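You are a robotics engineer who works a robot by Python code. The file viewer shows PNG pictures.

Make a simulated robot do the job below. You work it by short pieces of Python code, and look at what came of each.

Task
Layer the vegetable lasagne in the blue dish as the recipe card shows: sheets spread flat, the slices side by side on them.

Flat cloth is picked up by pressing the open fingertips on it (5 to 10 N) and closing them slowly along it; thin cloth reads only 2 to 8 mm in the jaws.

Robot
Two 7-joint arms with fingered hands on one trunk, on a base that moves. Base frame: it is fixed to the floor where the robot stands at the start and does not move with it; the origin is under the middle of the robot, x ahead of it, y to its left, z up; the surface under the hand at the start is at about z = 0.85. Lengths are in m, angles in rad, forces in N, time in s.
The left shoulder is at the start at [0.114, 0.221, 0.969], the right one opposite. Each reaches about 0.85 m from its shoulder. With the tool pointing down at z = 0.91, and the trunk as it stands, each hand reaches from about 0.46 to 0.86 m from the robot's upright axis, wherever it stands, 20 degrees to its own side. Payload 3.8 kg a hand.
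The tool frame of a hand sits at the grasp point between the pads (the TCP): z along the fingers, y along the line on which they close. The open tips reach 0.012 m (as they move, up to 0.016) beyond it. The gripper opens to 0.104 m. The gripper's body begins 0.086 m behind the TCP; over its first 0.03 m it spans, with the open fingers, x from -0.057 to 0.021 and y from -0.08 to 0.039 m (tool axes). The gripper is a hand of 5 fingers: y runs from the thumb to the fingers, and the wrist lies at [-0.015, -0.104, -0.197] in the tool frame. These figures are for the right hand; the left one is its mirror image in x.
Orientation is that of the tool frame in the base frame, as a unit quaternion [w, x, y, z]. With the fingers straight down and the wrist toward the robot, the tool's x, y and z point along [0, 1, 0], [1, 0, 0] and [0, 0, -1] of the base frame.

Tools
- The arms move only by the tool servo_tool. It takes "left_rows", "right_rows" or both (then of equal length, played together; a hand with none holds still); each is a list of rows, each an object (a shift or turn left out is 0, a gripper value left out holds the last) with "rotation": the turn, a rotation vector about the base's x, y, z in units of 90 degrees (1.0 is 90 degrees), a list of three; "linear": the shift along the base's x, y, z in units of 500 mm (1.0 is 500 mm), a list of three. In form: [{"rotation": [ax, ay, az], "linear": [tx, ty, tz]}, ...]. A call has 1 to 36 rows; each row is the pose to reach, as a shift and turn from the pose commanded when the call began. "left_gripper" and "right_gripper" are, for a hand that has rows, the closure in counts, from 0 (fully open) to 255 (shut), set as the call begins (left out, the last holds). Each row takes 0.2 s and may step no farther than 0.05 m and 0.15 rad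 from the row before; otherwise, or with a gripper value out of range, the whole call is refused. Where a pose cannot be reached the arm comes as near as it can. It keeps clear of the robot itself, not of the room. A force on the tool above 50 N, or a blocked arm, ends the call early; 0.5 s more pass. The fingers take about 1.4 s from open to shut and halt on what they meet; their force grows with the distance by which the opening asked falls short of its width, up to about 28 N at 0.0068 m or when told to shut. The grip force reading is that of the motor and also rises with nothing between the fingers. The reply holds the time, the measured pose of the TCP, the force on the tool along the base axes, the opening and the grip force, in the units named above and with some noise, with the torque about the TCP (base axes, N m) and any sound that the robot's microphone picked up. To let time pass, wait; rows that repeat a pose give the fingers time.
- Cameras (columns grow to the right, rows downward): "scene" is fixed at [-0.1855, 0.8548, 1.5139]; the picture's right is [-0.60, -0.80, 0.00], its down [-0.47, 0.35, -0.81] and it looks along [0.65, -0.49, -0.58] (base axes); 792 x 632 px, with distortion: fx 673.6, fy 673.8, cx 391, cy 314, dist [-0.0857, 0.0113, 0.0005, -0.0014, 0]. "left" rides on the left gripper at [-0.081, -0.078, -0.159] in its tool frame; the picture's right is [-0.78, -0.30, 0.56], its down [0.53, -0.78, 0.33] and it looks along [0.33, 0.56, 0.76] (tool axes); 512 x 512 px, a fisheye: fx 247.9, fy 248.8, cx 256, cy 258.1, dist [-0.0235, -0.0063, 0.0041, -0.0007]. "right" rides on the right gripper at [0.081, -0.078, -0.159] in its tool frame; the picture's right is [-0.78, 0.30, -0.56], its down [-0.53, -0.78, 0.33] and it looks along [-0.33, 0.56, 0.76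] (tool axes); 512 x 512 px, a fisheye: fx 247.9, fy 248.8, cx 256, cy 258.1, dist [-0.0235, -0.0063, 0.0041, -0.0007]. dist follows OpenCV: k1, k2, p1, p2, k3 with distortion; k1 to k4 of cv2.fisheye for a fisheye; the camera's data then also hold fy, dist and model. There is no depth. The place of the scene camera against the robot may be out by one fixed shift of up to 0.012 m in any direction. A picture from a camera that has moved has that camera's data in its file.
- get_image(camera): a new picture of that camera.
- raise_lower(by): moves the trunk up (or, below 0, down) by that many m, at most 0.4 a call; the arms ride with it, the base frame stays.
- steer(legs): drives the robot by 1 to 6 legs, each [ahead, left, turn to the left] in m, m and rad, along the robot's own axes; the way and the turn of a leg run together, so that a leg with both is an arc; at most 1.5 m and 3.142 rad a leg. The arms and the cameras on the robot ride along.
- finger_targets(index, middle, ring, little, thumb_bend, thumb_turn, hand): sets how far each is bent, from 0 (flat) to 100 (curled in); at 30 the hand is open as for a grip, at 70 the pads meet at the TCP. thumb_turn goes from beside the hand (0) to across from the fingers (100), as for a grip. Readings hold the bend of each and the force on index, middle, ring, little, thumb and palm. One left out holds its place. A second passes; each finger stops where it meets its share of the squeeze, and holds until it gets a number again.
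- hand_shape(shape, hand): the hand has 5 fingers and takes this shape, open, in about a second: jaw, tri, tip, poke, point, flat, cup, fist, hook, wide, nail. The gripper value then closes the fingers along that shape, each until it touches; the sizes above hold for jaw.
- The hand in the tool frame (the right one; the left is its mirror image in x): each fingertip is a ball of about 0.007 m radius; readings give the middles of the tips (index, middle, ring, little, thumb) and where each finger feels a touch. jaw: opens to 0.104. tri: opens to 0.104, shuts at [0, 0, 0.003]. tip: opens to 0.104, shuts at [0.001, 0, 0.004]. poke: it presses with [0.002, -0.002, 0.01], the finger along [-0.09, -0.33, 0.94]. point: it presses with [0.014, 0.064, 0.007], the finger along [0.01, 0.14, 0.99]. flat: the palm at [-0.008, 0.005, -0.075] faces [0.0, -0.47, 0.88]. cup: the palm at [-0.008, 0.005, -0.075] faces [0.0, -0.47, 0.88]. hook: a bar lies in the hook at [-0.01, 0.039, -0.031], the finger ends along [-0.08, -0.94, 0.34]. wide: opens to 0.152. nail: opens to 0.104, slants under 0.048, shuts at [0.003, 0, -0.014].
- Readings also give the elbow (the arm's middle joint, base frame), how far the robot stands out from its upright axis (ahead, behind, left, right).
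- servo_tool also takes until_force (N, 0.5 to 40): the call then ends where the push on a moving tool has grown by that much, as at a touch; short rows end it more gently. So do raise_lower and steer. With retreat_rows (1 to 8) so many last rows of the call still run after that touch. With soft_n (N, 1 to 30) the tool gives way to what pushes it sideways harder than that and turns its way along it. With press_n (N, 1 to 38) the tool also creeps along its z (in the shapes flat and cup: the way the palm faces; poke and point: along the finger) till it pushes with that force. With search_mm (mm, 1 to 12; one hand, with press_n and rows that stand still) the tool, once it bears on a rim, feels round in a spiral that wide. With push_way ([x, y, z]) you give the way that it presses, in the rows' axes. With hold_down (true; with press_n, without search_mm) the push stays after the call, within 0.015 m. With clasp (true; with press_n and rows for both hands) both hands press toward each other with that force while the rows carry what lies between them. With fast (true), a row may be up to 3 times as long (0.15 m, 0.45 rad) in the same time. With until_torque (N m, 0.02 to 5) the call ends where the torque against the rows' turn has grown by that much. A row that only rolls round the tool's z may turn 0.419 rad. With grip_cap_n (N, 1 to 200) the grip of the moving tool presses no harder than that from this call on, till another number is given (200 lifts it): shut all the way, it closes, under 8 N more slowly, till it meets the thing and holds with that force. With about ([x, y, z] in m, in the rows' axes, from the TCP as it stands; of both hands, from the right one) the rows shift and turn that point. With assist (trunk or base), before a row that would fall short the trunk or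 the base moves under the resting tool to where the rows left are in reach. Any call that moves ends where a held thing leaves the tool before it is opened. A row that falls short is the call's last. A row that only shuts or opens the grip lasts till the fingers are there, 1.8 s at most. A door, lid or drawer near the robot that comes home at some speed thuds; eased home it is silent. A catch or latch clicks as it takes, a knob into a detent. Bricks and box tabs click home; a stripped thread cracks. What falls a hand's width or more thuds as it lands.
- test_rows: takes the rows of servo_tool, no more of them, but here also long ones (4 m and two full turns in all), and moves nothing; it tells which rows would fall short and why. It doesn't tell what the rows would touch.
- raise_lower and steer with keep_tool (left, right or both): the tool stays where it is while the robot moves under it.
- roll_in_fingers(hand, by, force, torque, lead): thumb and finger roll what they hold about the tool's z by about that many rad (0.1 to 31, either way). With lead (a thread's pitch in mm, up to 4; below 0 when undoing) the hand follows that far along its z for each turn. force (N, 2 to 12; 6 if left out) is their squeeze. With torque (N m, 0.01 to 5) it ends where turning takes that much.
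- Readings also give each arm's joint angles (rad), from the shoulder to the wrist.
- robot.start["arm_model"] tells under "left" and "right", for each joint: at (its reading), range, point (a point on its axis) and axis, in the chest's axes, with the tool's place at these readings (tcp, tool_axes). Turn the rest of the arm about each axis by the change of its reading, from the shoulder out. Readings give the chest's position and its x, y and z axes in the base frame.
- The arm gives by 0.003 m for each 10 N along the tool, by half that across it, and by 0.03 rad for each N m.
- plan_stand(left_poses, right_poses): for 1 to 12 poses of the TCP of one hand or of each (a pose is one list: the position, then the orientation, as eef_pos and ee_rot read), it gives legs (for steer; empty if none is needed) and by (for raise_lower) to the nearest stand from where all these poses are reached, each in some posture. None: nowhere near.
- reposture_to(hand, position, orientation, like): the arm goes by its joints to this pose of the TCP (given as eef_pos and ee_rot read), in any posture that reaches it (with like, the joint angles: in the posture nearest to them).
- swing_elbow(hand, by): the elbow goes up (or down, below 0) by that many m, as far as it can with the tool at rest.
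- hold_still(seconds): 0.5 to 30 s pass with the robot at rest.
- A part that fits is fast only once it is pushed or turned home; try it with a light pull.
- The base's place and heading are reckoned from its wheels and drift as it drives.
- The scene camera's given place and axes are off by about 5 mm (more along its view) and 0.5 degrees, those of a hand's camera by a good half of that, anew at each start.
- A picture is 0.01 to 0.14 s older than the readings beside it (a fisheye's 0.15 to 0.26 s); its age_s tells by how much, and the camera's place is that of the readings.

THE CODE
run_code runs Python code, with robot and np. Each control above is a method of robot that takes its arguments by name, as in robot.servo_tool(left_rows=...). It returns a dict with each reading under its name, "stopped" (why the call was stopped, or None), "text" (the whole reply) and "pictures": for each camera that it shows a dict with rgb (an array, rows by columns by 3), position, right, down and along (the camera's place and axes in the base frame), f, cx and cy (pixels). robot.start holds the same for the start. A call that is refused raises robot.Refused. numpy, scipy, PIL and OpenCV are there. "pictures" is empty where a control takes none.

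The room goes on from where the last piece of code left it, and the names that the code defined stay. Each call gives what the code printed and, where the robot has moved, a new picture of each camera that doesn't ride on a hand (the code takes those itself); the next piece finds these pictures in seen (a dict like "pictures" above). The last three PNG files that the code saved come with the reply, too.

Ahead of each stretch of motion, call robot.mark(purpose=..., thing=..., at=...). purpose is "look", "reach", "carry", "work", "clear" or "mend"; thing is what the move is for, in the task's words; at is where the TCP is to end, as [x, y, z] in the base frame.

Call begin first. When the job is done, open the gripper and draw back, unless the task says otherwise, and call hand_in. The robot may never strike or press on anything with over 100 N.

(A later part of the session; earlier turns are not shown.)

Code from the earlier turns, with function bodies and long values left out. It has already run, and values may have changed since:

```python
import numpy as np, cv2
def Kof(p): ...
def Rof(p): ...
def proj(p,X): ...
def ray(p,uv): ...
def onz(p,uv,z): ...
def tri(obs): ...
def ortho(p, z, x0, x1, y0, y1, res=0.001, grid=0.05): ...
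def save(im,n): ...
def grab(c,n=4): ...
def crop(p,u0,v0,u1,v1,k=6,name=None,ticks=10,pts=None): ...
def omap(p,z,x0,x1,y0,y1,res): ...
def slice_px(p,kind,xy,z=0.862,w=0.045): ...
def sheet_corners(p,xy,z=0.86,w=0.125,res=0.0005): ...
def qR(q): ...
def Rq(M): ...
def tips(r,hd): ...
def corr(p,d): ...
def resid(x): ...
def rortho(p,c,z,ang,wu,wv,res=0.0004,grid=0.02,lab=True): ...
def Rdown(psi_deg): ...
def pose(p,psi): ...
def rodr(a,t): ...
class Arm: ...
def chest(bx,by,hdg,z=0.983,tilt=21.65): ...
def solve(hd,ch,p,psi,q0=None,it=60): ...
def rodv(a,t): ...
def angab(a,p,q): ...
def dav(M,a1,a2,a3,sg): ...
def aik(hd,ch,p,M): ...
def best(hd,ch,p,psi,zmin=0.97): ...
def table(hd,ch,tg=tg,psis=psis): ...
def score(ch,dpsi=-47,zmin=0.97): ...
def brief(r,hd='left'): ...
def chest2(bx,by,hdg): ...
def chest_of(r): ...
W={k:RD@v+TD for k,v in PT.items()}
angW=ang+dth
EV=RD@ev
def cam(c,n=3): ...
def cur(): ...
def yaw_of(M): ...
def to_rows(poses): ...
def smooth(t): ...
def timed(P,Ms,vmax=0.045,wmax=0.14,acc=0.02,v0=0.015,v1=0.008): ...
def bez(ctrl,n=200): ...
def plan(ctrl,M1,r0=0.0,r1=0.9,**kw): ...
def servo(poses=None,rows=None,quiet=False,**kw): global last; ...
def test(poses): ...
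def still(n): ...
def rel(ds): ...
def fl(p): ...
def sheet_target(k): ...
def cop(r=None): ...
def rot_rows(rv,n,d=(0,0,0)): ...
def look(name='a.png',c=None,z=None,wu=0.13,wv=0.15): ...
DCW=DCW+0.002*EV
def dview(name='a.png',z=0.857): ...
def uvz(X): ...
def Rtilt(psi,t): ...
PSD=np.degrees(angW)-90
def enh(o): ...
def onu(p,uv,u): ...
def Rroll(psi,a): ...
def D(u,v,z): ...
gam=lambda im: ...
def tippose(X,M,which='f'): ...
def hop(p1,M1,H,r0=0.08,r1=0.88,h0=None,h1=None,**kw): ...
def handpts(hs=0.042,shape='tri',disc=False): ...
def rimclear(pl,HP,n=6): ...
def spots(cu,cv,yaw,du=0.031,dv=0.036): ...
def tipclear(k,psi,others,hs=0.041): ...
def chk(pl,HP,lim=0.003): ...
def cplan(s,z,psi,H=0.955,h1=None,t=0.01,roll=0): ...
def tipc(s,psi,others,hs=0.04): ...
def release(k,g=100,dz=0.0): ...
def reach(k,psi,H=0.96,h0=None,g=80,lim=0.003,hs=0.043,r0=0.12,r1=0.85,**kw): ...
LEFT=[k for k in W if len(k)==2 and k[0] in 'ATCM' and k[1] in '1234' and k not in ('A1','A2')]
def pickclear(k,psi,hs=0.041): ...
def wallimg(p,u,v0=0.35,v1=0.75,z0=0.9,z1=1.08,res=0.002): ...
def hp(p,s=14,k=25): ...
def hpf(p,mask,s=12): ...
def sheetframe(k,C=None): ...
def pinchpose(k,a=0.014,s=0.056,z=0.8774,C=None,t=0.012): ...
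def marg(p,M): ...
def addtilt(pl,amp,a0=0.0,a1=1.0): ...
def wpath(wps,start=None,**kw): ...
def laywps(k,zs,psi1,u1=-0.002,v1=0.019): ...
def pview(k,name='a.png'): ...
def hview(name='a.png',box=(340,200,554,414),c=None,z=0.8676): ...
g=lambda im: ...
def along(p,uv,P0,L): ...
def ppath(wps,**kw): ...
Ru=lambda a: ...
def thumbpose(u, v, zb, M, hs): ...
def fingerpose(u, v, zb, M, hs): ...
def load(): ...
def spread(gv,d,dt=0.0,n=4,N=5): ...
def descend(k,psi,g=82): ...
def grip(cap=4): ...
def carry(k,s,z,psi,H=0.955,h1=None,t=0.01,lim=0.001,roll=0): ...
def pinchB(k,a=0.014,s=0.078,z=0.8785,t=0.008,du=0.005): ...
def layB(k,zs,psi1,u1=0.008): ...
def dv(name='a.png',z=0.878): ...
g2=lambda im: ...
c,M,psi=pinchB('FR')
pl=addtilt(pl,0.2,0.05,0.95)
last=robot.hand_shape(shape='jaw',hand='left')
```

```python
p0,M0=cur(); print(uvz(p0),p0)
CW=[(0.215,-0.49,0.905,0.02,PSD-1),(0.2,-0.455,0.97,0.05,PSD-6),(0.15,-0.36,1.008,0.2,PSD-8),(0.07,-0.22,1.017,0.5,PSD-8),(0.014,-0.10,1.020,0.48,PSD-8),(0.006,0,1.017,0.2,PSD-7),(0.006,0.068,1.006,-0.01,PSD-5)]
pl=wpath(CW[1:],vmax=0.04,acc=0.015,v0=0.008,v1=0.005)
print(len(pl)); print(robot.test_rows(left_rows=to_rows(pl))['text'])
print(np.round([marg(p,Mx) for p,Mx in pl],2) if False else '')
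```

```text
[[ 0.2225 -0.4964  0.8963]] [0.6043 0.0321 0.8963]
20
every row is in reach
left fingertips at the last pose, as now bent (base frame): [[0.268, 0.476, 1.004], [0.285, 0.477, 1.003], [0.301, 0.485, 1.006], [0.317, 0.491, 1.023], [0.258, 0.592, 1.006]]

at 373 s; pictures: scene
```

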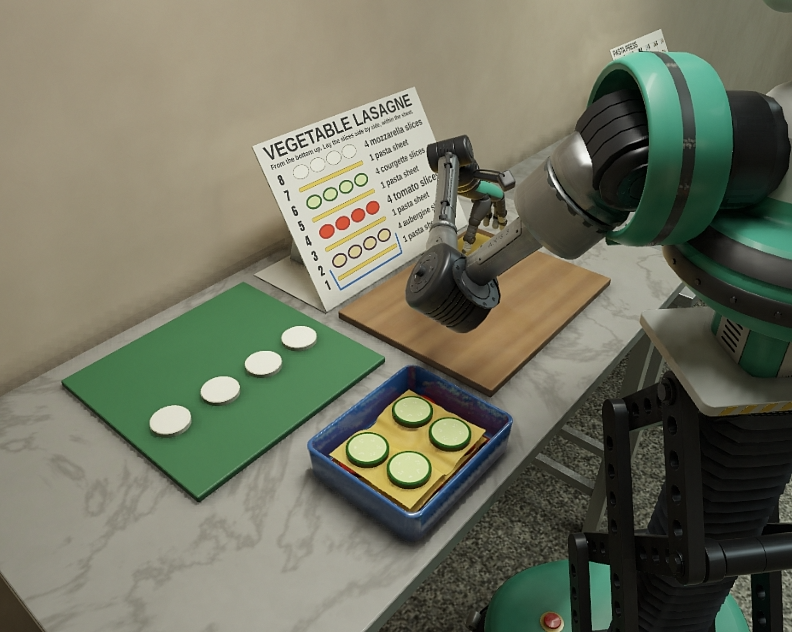

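```python
c,M,psi=pinchB('FR')
servo(plan([np.r_[c[:2],0.888],np.r_[c[:2],0.8795]],M,vmax=0.006,v0=0.004,v1=0.003),left_gripper=100,grip_cap_n=18)
servo(rows=still(3),press_n=4.5,push_way=[0,0,-1]); load()
pview('FR')
```

```text
t 373.7 stop None pos [0.6007, 0.0313, 0.8819] F [0.1, -0.7, -0.2] w 0.0583 gf 0.0 ff [0.1, 0.0, 0.0, 0.1, 0.1, 0.0] elbow [0.3427, 0.352, 1.0359] q [0.326, 0.576, -0.208, 1.609, 0.979, -1.22, -0.599]
   >> ["left joints allow a turn about the tool's z of: [2.443, -3.84]"]
t 374.4 stop None pos [0.6006, 0.0304, 0.878] F [0.0, -0.6, 4.5] w 0.0631 gf 0.1 ff [0.1, 0.0, 0.0, 0.1, 0.1, 0.0] elbow [0.3411, 0.3494, 1.0332] q [0.325, 0.572, -0.209, 1.602, 0.977, -1.211, -0.602]
   >> ["left joints allow a turn about the tool's z of: [2.443, -3.84]"]
   N 1.2 fingers -1.1 thumb 2.3  Fv -0.4 tilt 0.012 [[0.212, -0.5364, 0.8748], [0.2296, -0.5371, 0.8744], [0.2184, -0.4575, 0.8739]]
at 374 s; pictures: scene, a.png
```

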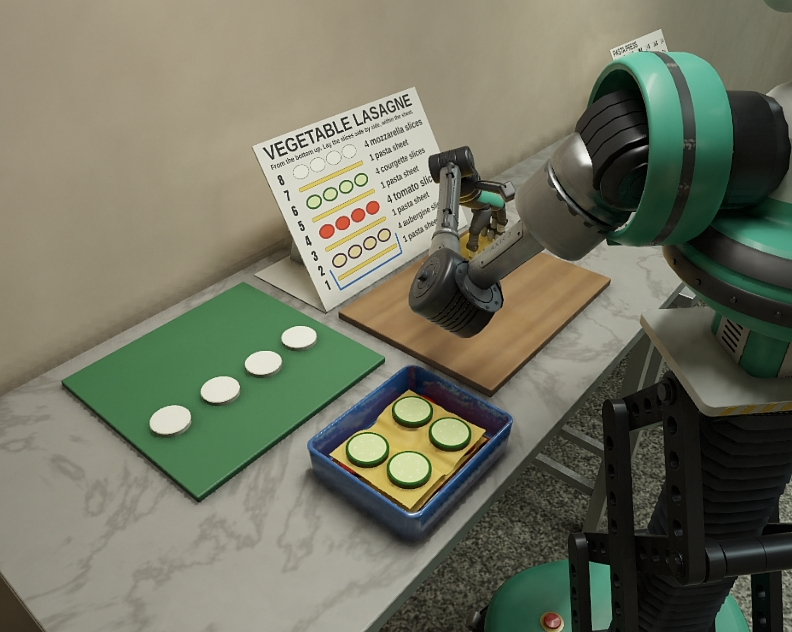

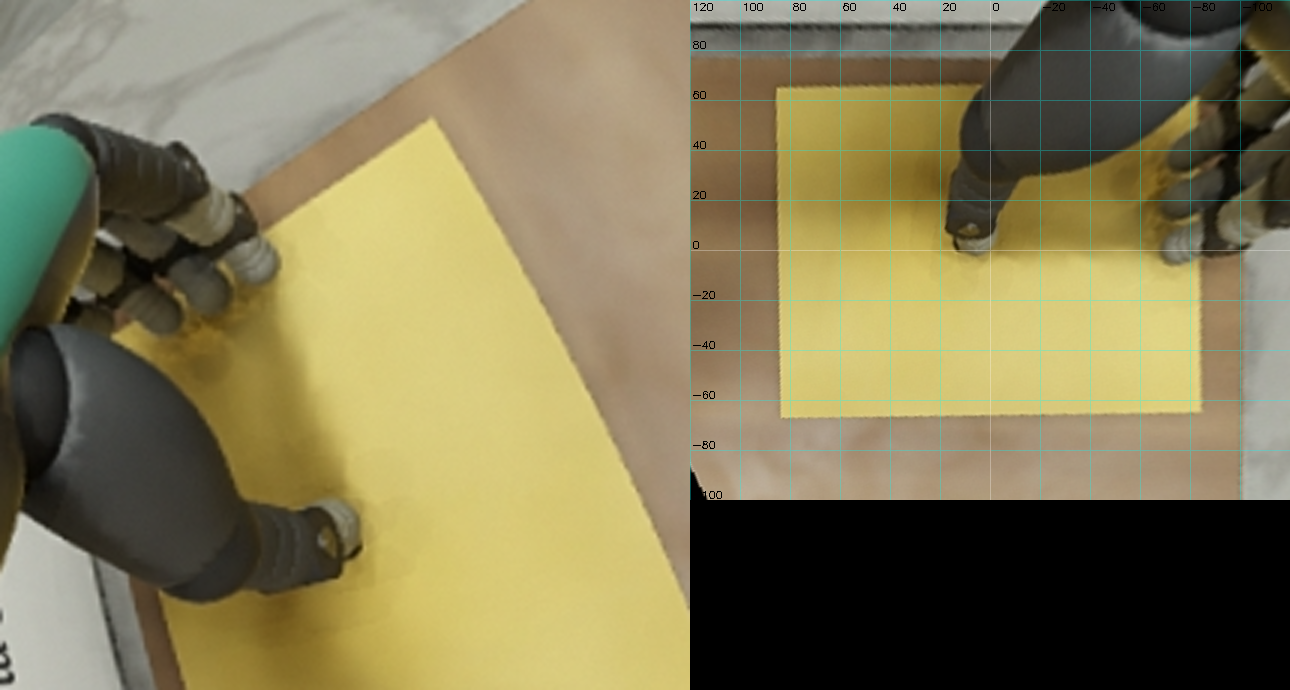

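```python
def load(inst=True):
    F=np.array(last['left_wrist_force'] if inst else last.get('left_mean force',last['left_wrist_force'])); T=np.array(last['left_wrist_torque']); M=cur()[1]
    tp=np.array(last['left_fingertips']); yf=tp[:2,1].mean(); yt=tp[4,1]; N=F[2]; Ft=M.T@F; Tx=(M.T@T)[0]+0.011*Ft[1]
    Nf=(-Tx-N*yt)/(yf-yt); print('   N %.1f (mean %.1f) fingers %.1f thumb %.1f  Fv %.1f tilt %.3f'%(N,last.get('left_mean force',[0,0,np.nan])[2],Nf,N-Nf,F@EV,M[2,1]),uvz(tips(last,'left'))[[0,1,4]].tolist()); return Nf,N-Nf
load(); cop(); print(last['left_touch'])
```

```text
N 4.5 (mean 1.2) fingers 0.5 thumb 4.0  Fv -0.6 tilt 0.012 [[0.212, -0.5364, 0.8748], [0.2296, -0.5371, 0.8744], [0.2184, -0.4575, 0.8739]]
   F tool [-0.2  0.6 -4.5] T tool [ 0.13  0.02 -0.02] cop y -0.029 x 0.005 tilt [-0.003  0.012] tips [[-0.0071, 0.039, 0.0037], [0.0105, 0.04, 0.004], [0.0267, 0.0387, 0.0017], [0.043, 0.0406, -0.0122], [0.0005, -0.0398, 0.0036]] tipz [0.8678 0.8674 0.8697 0.8835 0.8669]
Traceback (most recent call last):
  File "code171", line 6, in <module>
    load(); cop(); print(last['left_touch'])
                         ~~~~^^^^^^^^^^^^^^
KeyError: 'left_touch'
at 374 s; pictures: none, as the robot has not moved
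```

```python
x=cur()[1][:,0]
servo(rows=[{'rotation':fl(0.007*x/(np.pi/2))}]*3,press_n=4.5,push_way=[0,0,-1],quiet=True)
nf,nt=load()
if nf>1.0 and nt>1.0:
    servo(rows=still(9),press_n=3,push_way=[0,0,-1],left_gripper=254); load()
pview('FR')
```

```text
>> ["left joints allow a turn about the tool's z of: [2.269, -3.84]"]
   N 5.8 (mean 4.7) fingers 5.1 thumb 0.7  Fv 0.4 tilt 0.005 [[0.2112, -0.5373, 0.8747], [0.2288, -0.538, 0.8745], [0.2174, -0.4584, 0.8745]]
at 375 s; pictures: scene, a.png
```

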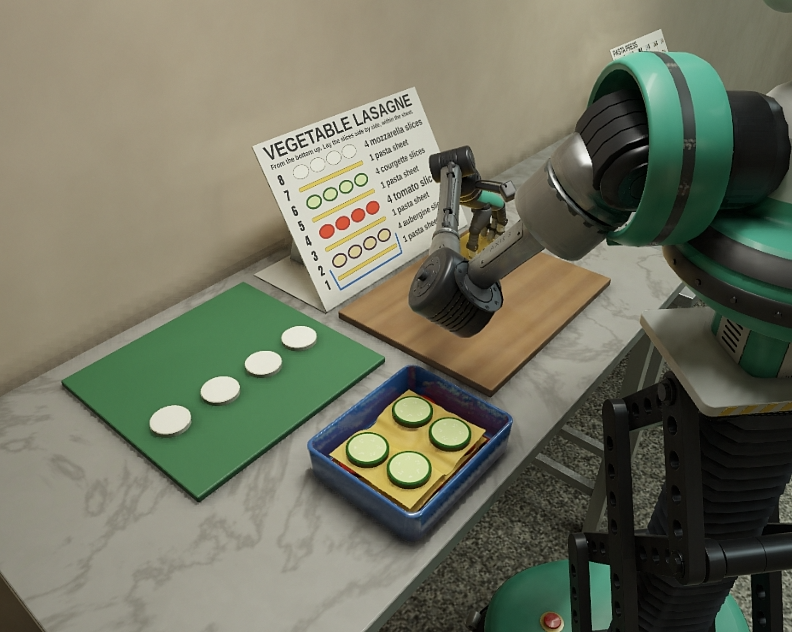

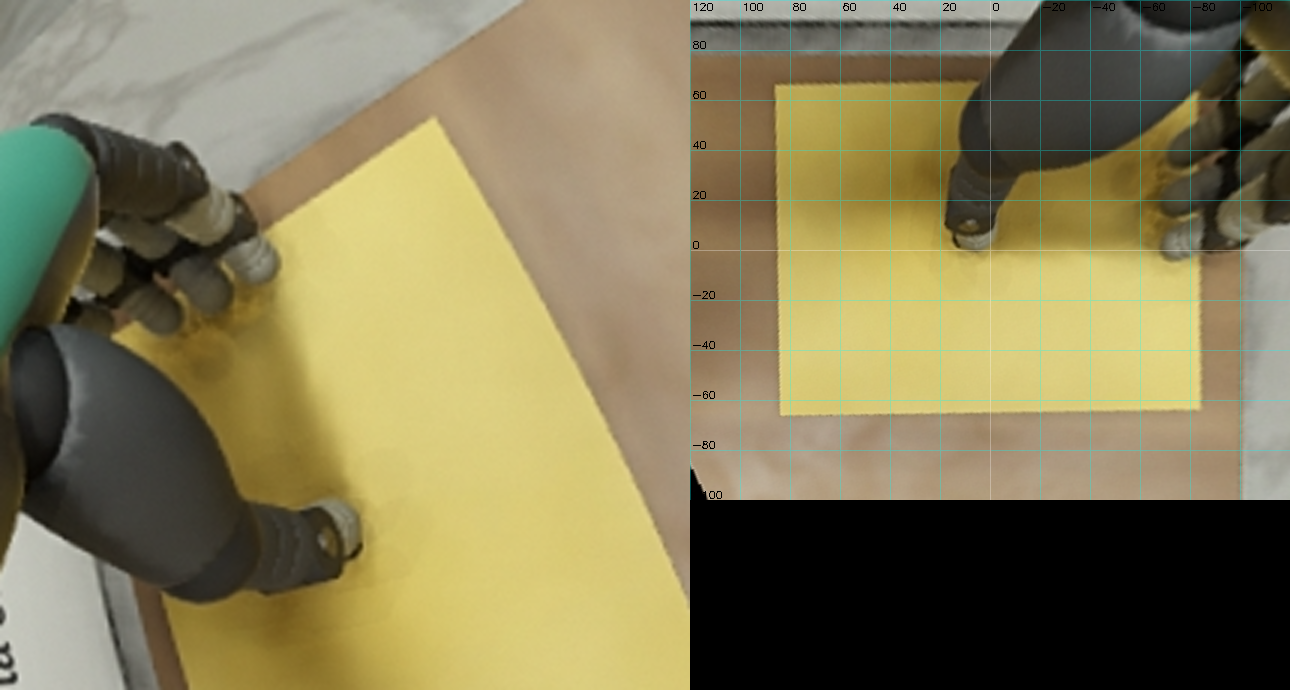

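```python
x=cur()[1][:,0]
servo(rows=[{'rotation':fl(-0.0035*x/(np.pi/2))}]*9,press_n=3,push_way=[0,0,-1],left_gripper=254); load()
pview('FR')
```

```text
t 377.8 stop None pos [0.6, 0.0295, 0.8791] F [0.9, -2.8, 3.2] w 0.0097 gf 0.1 ff [0.0, 0.0, 0.0, 0.1, 0.0, 0.0] elbow [0.3422, 0.35, 1.034] q [0.328, 0.574, -0.213, 1.606, 0.972, -1.216, -0.595]
   >> ["left joints allow a turn about the tool's z of: [2.443, -3.84]"]
   N 3.2 (mean 3.9) fingers 3.0 thumb 0.2  Fv -2.9 tilt 0.004 [[0.212, -0.5065, 0.8741], [0.2292, -0.5064, 0.8754], [0.2181, -0.4793, 0.8758]]
at 378 s; pictures: scene, a.png
```

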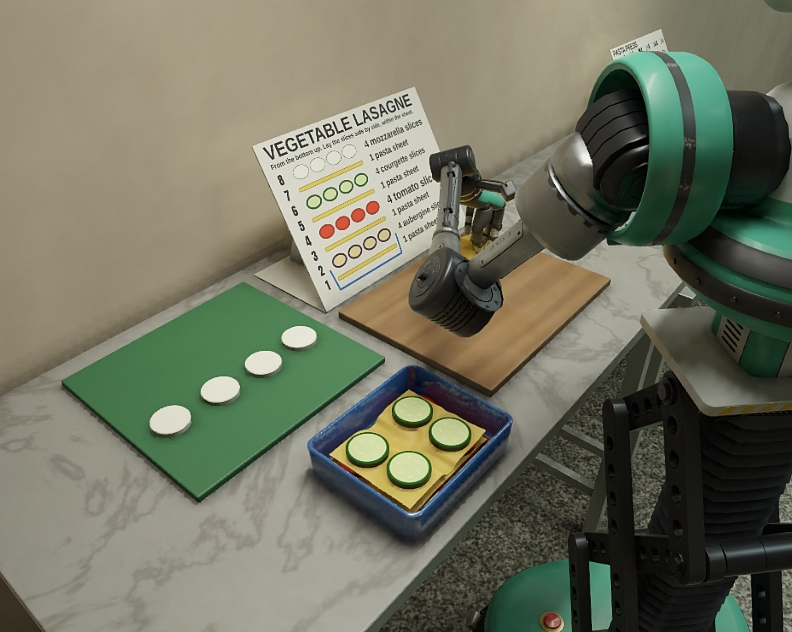

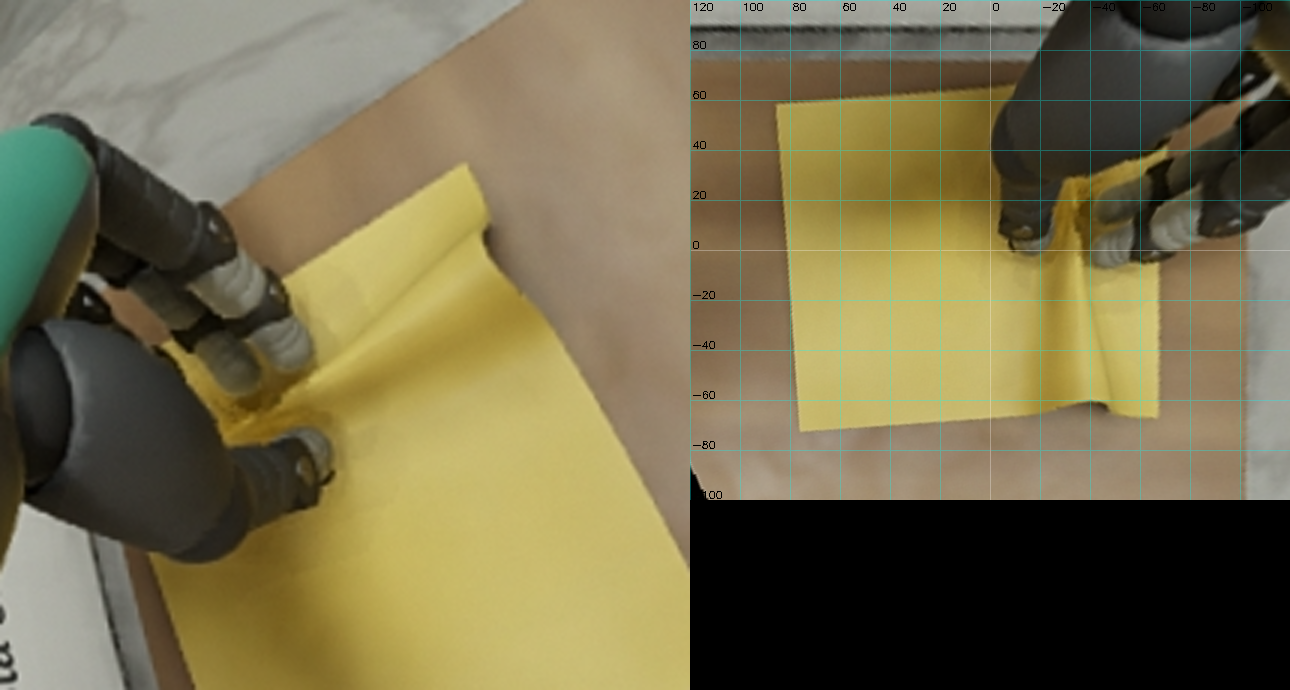

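```python
x=cur()[1][:,0]
servo(rows=[{'rotation':fl(-0.006*x/(np.pi/2))}]*4,press_n=2.5,push_way=[0,0,-1],left_gripper=255); load()
print(last['left_fingertips'],last.get('left_touch'))
pview('FR')
```

```text
t 379.7 stop None pos [0.6014, 0.0321, 0.8791] F [0.0, 2.0, 3.2] w 0.0001 gf 17.6 ff [0.0, 0.1, 0.1, 0.1, 0.1, 0.1] elbow [0.3422, 0.35, 1.034] q [0.326, 0.574, -0.209, 1.602, 0.979, -1.215, -0.602]
   >> ["left joints allow a turn about the tool's z of: [2.443, -3.84]"]
   N 3.2 (mean 2.7) fingers 2.1 thumb 1.1  Fv 2.0 tilt 0.010 [[0.2115, -0.496, 0.8755], [0.2297, -0.4956, 0.8756], [0.2191, -0.4835, 0.8758]]
[[-0.0082, 0.0, 0.0036], [0.01, 0.0, 0.0035], [0.0273, -0.0007, -0.0003], [0.0432, 0.0027, -0.0123], [-0.0004, -0.0123, 0.0032]] None
at 380 s; pictures: scene, a.png
```

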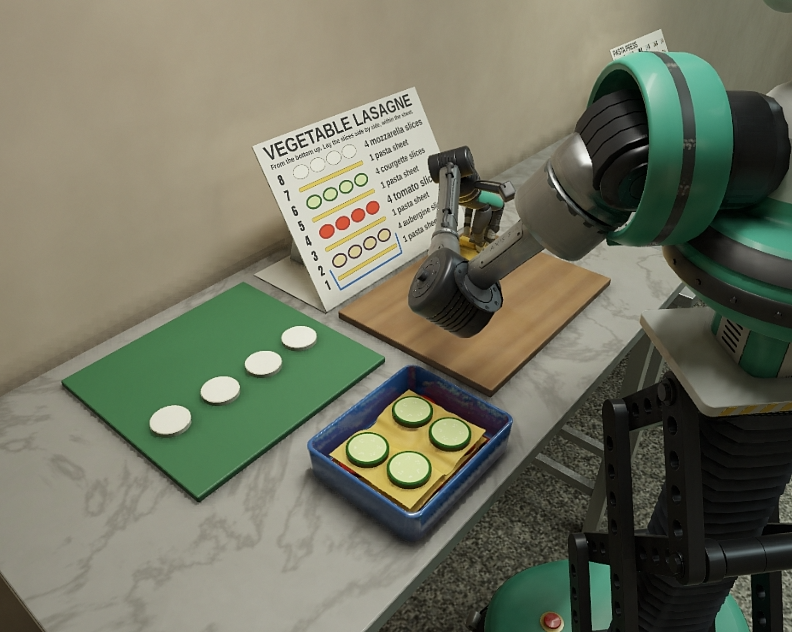

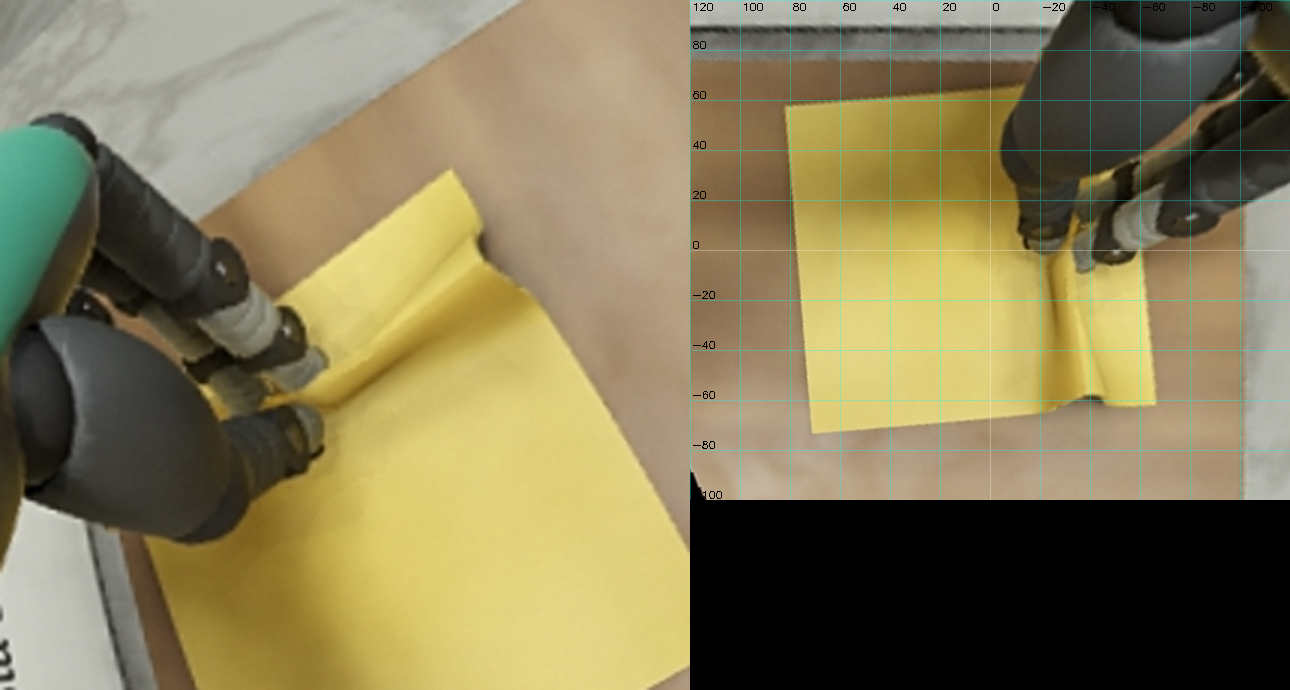

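```python
CW=[(0.216,-0.49,0.905,0.02,PSD-0.5),(0.2,-0.455,0.97,0.05,PSD-3),(0.15,-0.36,1.008,0.2,PSD-4),(0.07,-0.22,1.017,0.5,PSD-4),(0.015,-0.10,1.020,0.48,PSD-4),(0.007,0,1.017,0.2,PSD-4),(0.007,0.064,1.006,-0.01,PSD-3)]
pl=wpath(CW,vmax=0.04,acc=0.015,v0=0.006,v1=0.005)
t=robot.test_rows(left_rows=to_rows(pl))['text'].split('\n')[0]; print(len(pl),t); assert 'every row' in t
robot.mark(purpose='carry',thing='pasta sheet',at=fl(D(0.007,-0.007,0.9015)))
servo(pl,left_gripper=255,grip_cap_n=9)
p=cam('left',1); q=cam('scene',1)
save(np.hstack([crop(q,290,300,530,560,3,ticks=0),cv2.resize(p['rgb'],(780,780))]),'a.png')
```

```text
20 every row is in reach
t 384.2 stop None pos [0.2679, 0.5299, 1.0041] F [0.4, 0.5, 0.1] w 0.0001 gf 9.0 ff [0.0, 0.0, 0.0, 0.0, 0.0, 0.1] elbow [-0.0053, 0.4617, 1.131] q [-1.052, 0.115, 1.566, 2.035, 1.812, -1.958, -1.67]
   >> ["left joints allow a turn about the tool's z of: [0.349, -1.047]"]
at 384 s; pictures: scene, a.png
```

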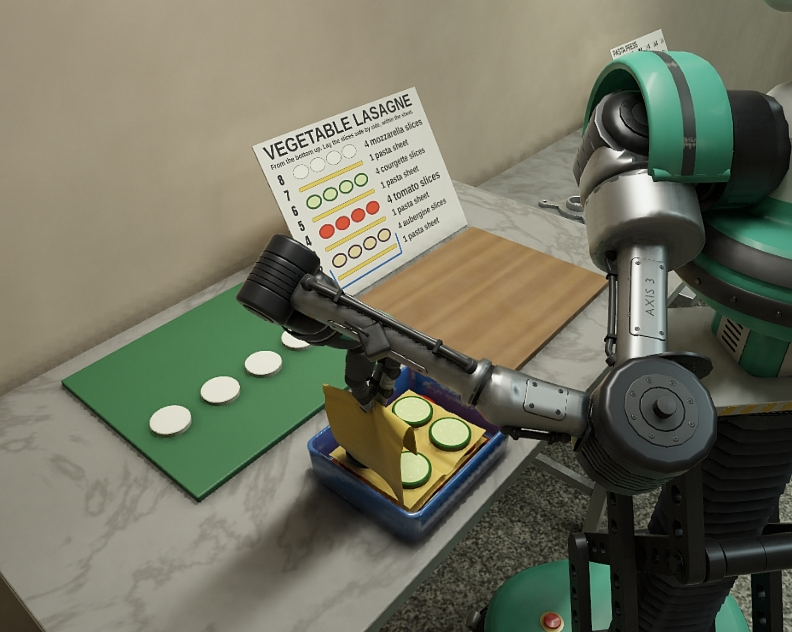

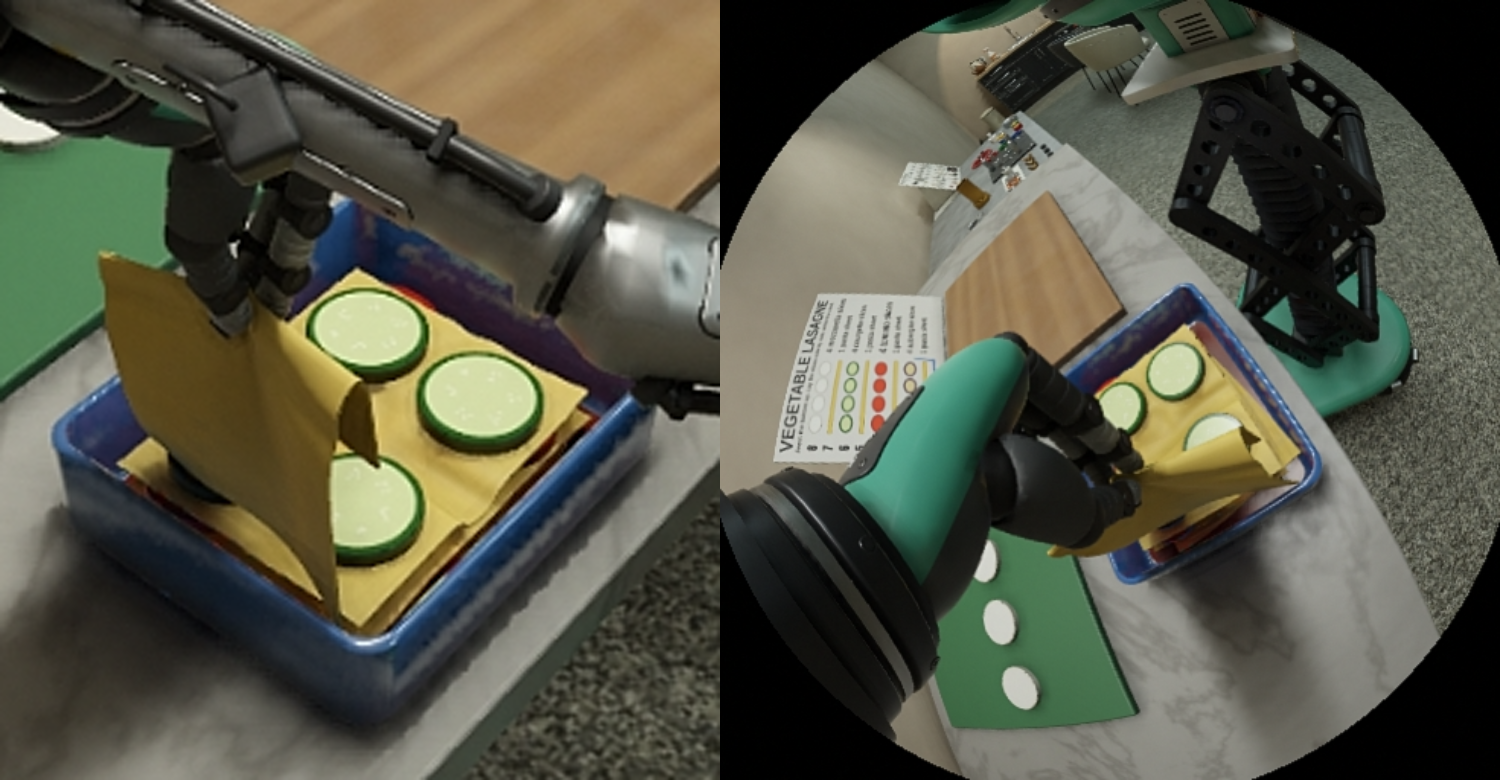

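```python
save(np.hstack([crop(q,305,370,445,530,6,ticks=10),crop(p,255,250,405,410,6,ticks=10)]),'a.png')
print(uvz(cur()[0]))
```

```text
[[0.0046 0.0635 1.0041]]
at 384 s; pictures: a.png
```

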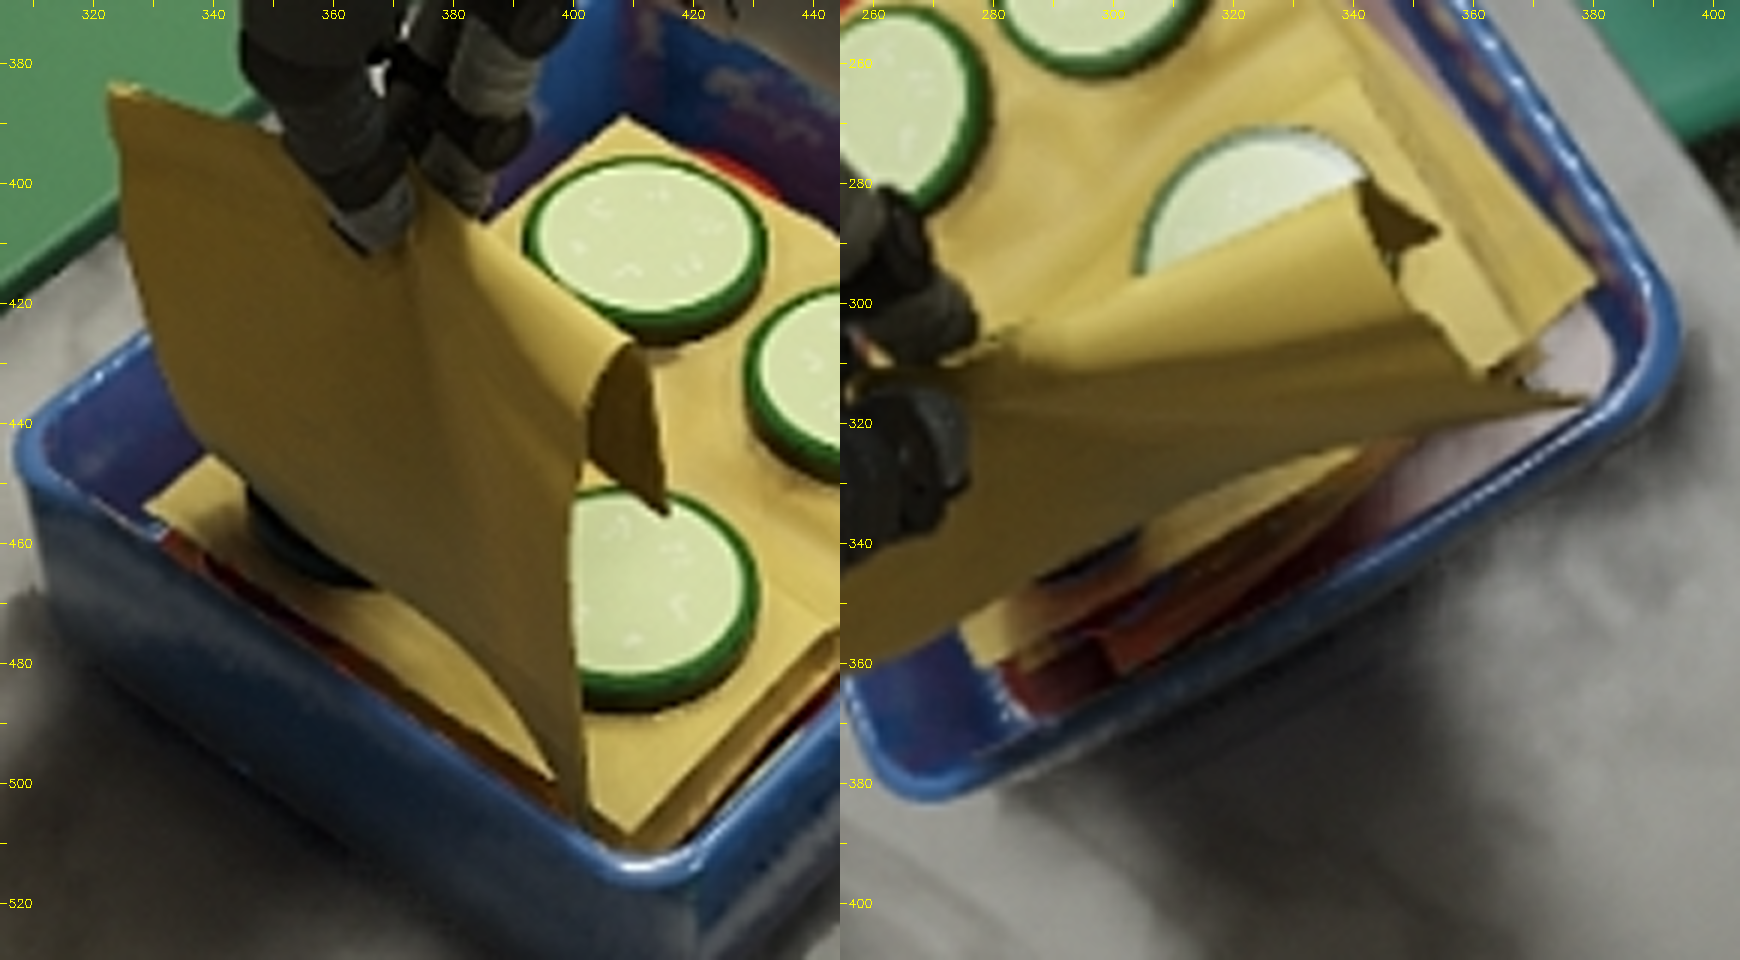

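```python
for nm,a,b in [('near bottom',(402,507),(379,316)),('short flap near',(415.5,455.5),(354.5,288)),('fold near',(409,426.5),(342,279))]:
    X,r=tri([(q,a),(p,b)]); print(nm,uvz(X),r)
def onv(p,uv,v):
    r=ray(p,uv)[0]; t=(v-uvz(p['position'])[0][1])/(r@EV); return uvz(p['position']+t*r)[0]
for uv in [(323,384),(333,435),(338,443),(350,454),(375,470),(390,487)]:
    print(uv,[onv(q,uv,v).round(3).tolist() for v in (0.06,0.07,0.08)])
```

```text
near bottom [[-0.0657  0.1     0.9045]] [0.0012 0.0012]
short flap near [[-0.0628  0.077   0.967 ]] [0.0031 0.0031]
fold near [[-0.0602  0.0836  1.0153]] [0.0014 0.0014]
(323, 384) [[0.092, 0.06, 0.973], [0.08, 0.07, 0.986], [0.069, 0.08, 0.999]]
(333, 435) [[0.08, 0.06, 0.892], [0.07, 0.07, 0.907], [0.059, 0.08, 0.922]]
(338, 443) [[0.072, 0.06, 0.883], [0.062, 0.07, 0.898], [0.051, 0.08, 0.913]]
(350, 454) [[0.051, 0.06, 0.877], [0.041, 0.07, 0.892], [0.031, 0.08, 0.908]]
(375, 470) [[0.009, 0.06, 0.878], [-0.0, 0.07, 0.893], [-0.009, 0.08, 0.908]]
(390, 487) [[-0.016, 0.06, 0.864], [-0.024, 0.07, 0.88], [-0.033, 0.08, 0.895]]
at 384 s; pictures: none, as the robot has not moved
```

```python
ps=PSD-3
LW=[(0.007,0.058,0.997,-0.02,ps),(0.007,0.055,0.985,-0.03,ps),(0.007,0.042,0.970,0.0,ps),(0.007,0.018,0.950,0.14,ps),(0.007,-0.005,0.935,0.36,ps),(0.007,-0.014,0.929,0.47,ps)]
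pl=wpath(LW,vmax=0.016,acc=0.008,v0=0.005,v1=0.004,wmax=0.12)
t=robot.test_rows(left_rows=to_rows(pl))['text'].split('\n')[0]; print(len(pl),t,rimclear(pl,handpts(0.008,shape='jaw')).min()); assert 'every row' in t
servo(pl)
p=cam('left',1); q=cam('scene',1)
save(np.hstack([crop(q,320,370,510,530,5,ticks=10),crop(p,210,200,420,400,4,ticks=10)]),'a.png')
save(rortho(p,DCW,0.888,angW,0.12,0.12),'b.png')
```

```text
9 every row is in reach 0.047
t 387.9 stop None pos [0.2887, 0.4544, 0.9299] F [0.5, 0.3, 0.0] w 0.0001 gf 9.0 ff [0.0, 0.0, 0.0, 0.0, 0.1, 0.0] elbow [0.0047, 0.4432, 1.0943] q [-0.934, 0.089, 1.267, 1.819, 2.0, -1.89, -1.801]
   >> ["left joints allow a turn about the tool's z of: [1.222, -1.222]"]
at 388 s; pictures: scene, a.png, b.png
```

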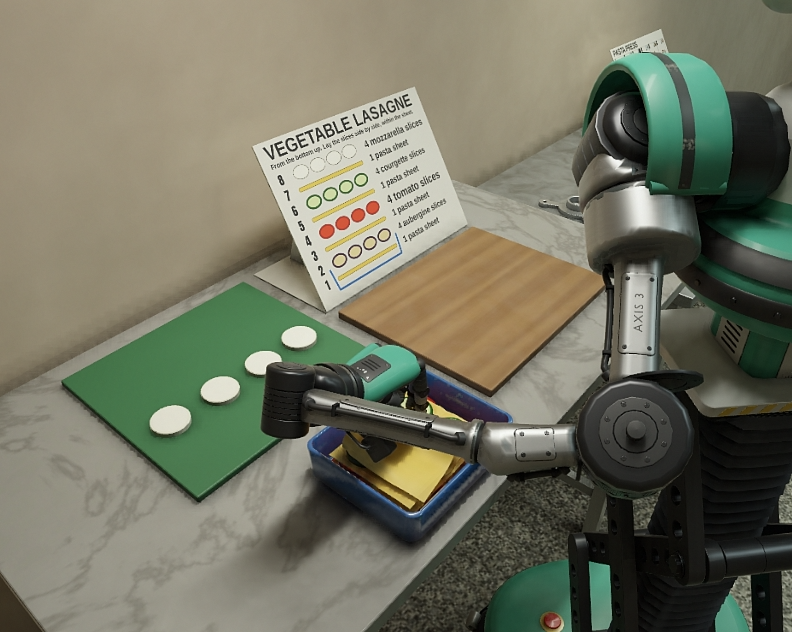

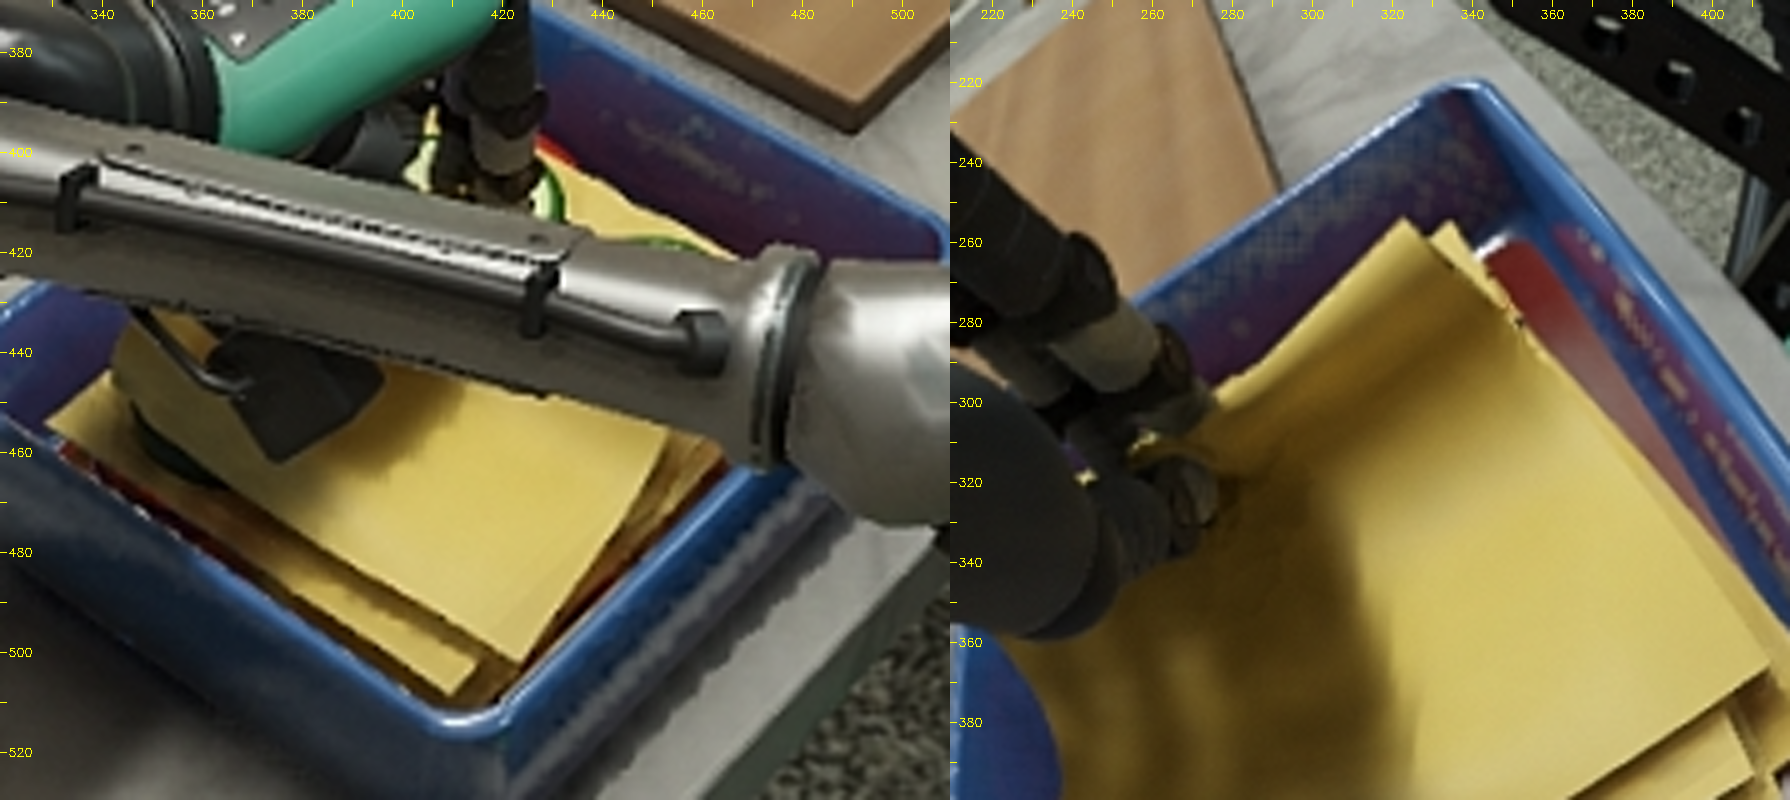

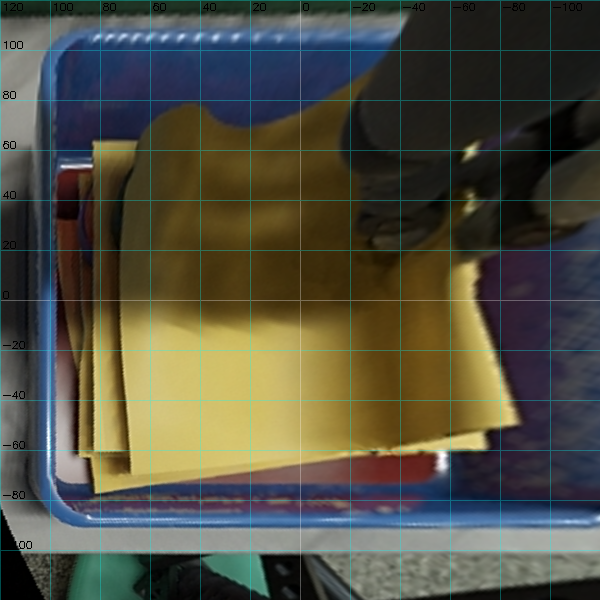

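```python
def gam(a,g=0.55): return (255*(np.asarray(a,float)/255)**g).clip(0,255).astype(np.uint8)
save(np.hstack([gam(crop(q,320,415,400,495,10,ticks=10),0.7),gam(crop(p,190,340,350,500,5,ticks=10),0.55)]),'a.png')
print(uvz(p['position']),uvz(cur()[0]),uvz(tips(last,'left')))
```

```text
[[-0.0646  0.1275  1.0375]] [[ 0.0082 -0.0148  0.9299]] [[ 0.0018 -0.0173  0.9261]
 [ 0.0191 -0.0187  0.9254]
 [ 0.0355 -0.0155  0.9298]
 [ 0.0515 -0.014   0.9421]
 [ 0.0098 -0.0054  0.9222]]
at 388 s; pictures: a.png
```

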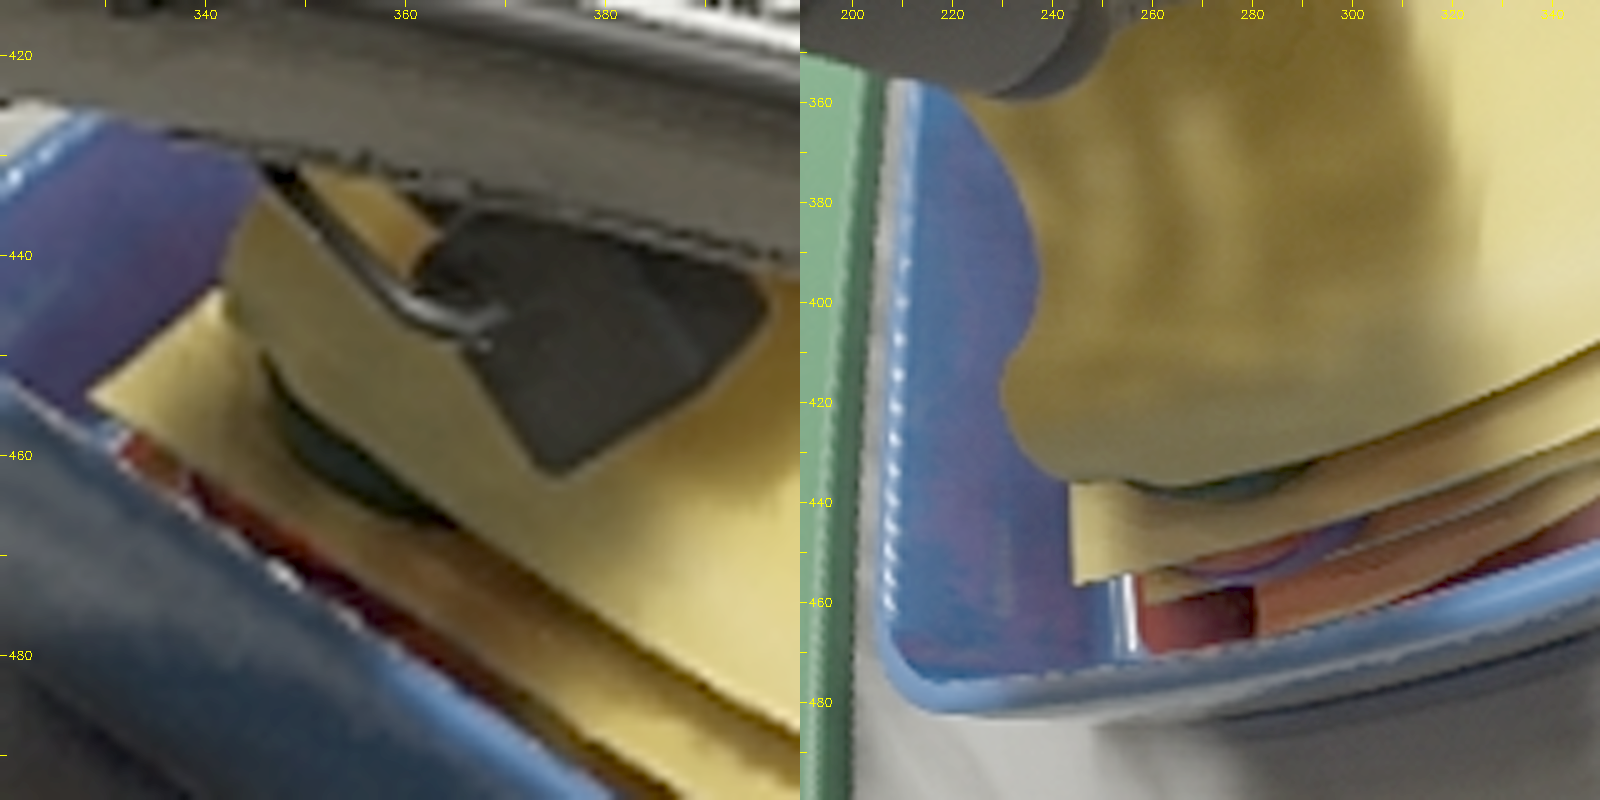

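```python
print([ (j['range']) for j in robot.start['arm_model']['left']['joints']] if isinstance(robot.start['arm_model']['left'],dict) and 'joints' in robot.start['arm_model']['left'] else robot.start['arm_model']['left'])
def mk(vo,to,pso,zo=1.02):
    return [(0.007,0.016,0.952,0.2,ps),(0.007,0.042,0.977,0.03,ps),(0.007,0.056,1.002,-0.03,ps),(0.007,0.072,zo,to*0.5,ps),(0.007,0.105,zo+0.001,to,pso),(0.007,vo,zo-0.008,to,pso),(0.007,vo+0.002,0.996,to,pso)]
for vo,to,pso in [(0.13,-0.05,ps),(0.13,-0.2,ps),(0.13,-0.2,ps+6)]:
    pl=wpath(mk(vo,to,pso),vmax=0.025,acc=0.01,v0=0.005,v1=0.005,wmax=0.13)
    print(vo,to,pso,len(pl),robot.test_rows(left_rows=to_rows(pl))['text'].split('\n')[:3])
```

```text
{'at': [0.70354, 1.93697, 0.84107, 1.65335, 1.99875, -2.00591, 0.38711], 'range': [[-1.15192, 2.96706], [-0.40143, 2.56563], [-2.56563, 2.56563], [0.03491, 2.51327], [-2.86234, 2.86234], [-2.00713, 2.00713], [-3.00197, 3.00197]], 'point': [[0.0396, 0.152, 0.0002], [0.0396, 0.221, 0.0002], [0.0193, 0.3028, 0.0241], [-0.0263, 0.4857, 0.1084], [-0.025, 0.4766, 0.217], [-0.0079, 0.4001, 0.4258], [0.0391, 0.4001, 0.3972]], 'axis': [[0.0, -1.0, -0.0001], [0.7624, 0.0, 0.6471], [0.2317, -0.9337, -0.273], [0.9711, 0.2387, 0.0079], [-0.0767, 0.3431, -0.9362], [-0.1972, -0.9256, -0.323], [-0.854, 0.0004, 0.5203]], 'slides': [False, False, False, False, False, False, False], 'tcp': [0.162, 0.3851, 0.281], 'tool_axes': [[0.0008, 1.0, 0.0006], [0.9295, -0.001, 0.3689], [0.3689, 0.0003, -0.9295]]}
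0.13 -0.05 -80.2178726904682 12 ['every row is in reach', 'left fingertips at the last pose, as now bent (base frame): [[0.248, 0.596, 0.992], [0.266, 0.599, 0.991], [0.281, 0.602, 0.996], [0.297, 0.603, 1.008], [0.254, 0.61, 0.993]]']
0.13 -0.2 -80.2178726904682 12 ['every row is in reach', 'left fingertips at the last pose, as now bent (base frame): [[0.248, 0.596, 0.992], [0.266, 0.6, 0.991], [0.281, 0.602, 0.996], [0.298, 0.601, 1.007], [0.254, 0.61, 0.995]]']
0.13 -0.2 -74.2178726904682 12 ['every row is in reach', 'left fingertips at the last pose, as now bent (base frame): [[0.248, 0.596, 0.992], [0.265, 0.601, 0.991], [0.281, 0.605, 0.996], [0.297, 0.605, 1.007], [0.252, 0.61, 0.995]]']
at 388 s; pictures: scene
```

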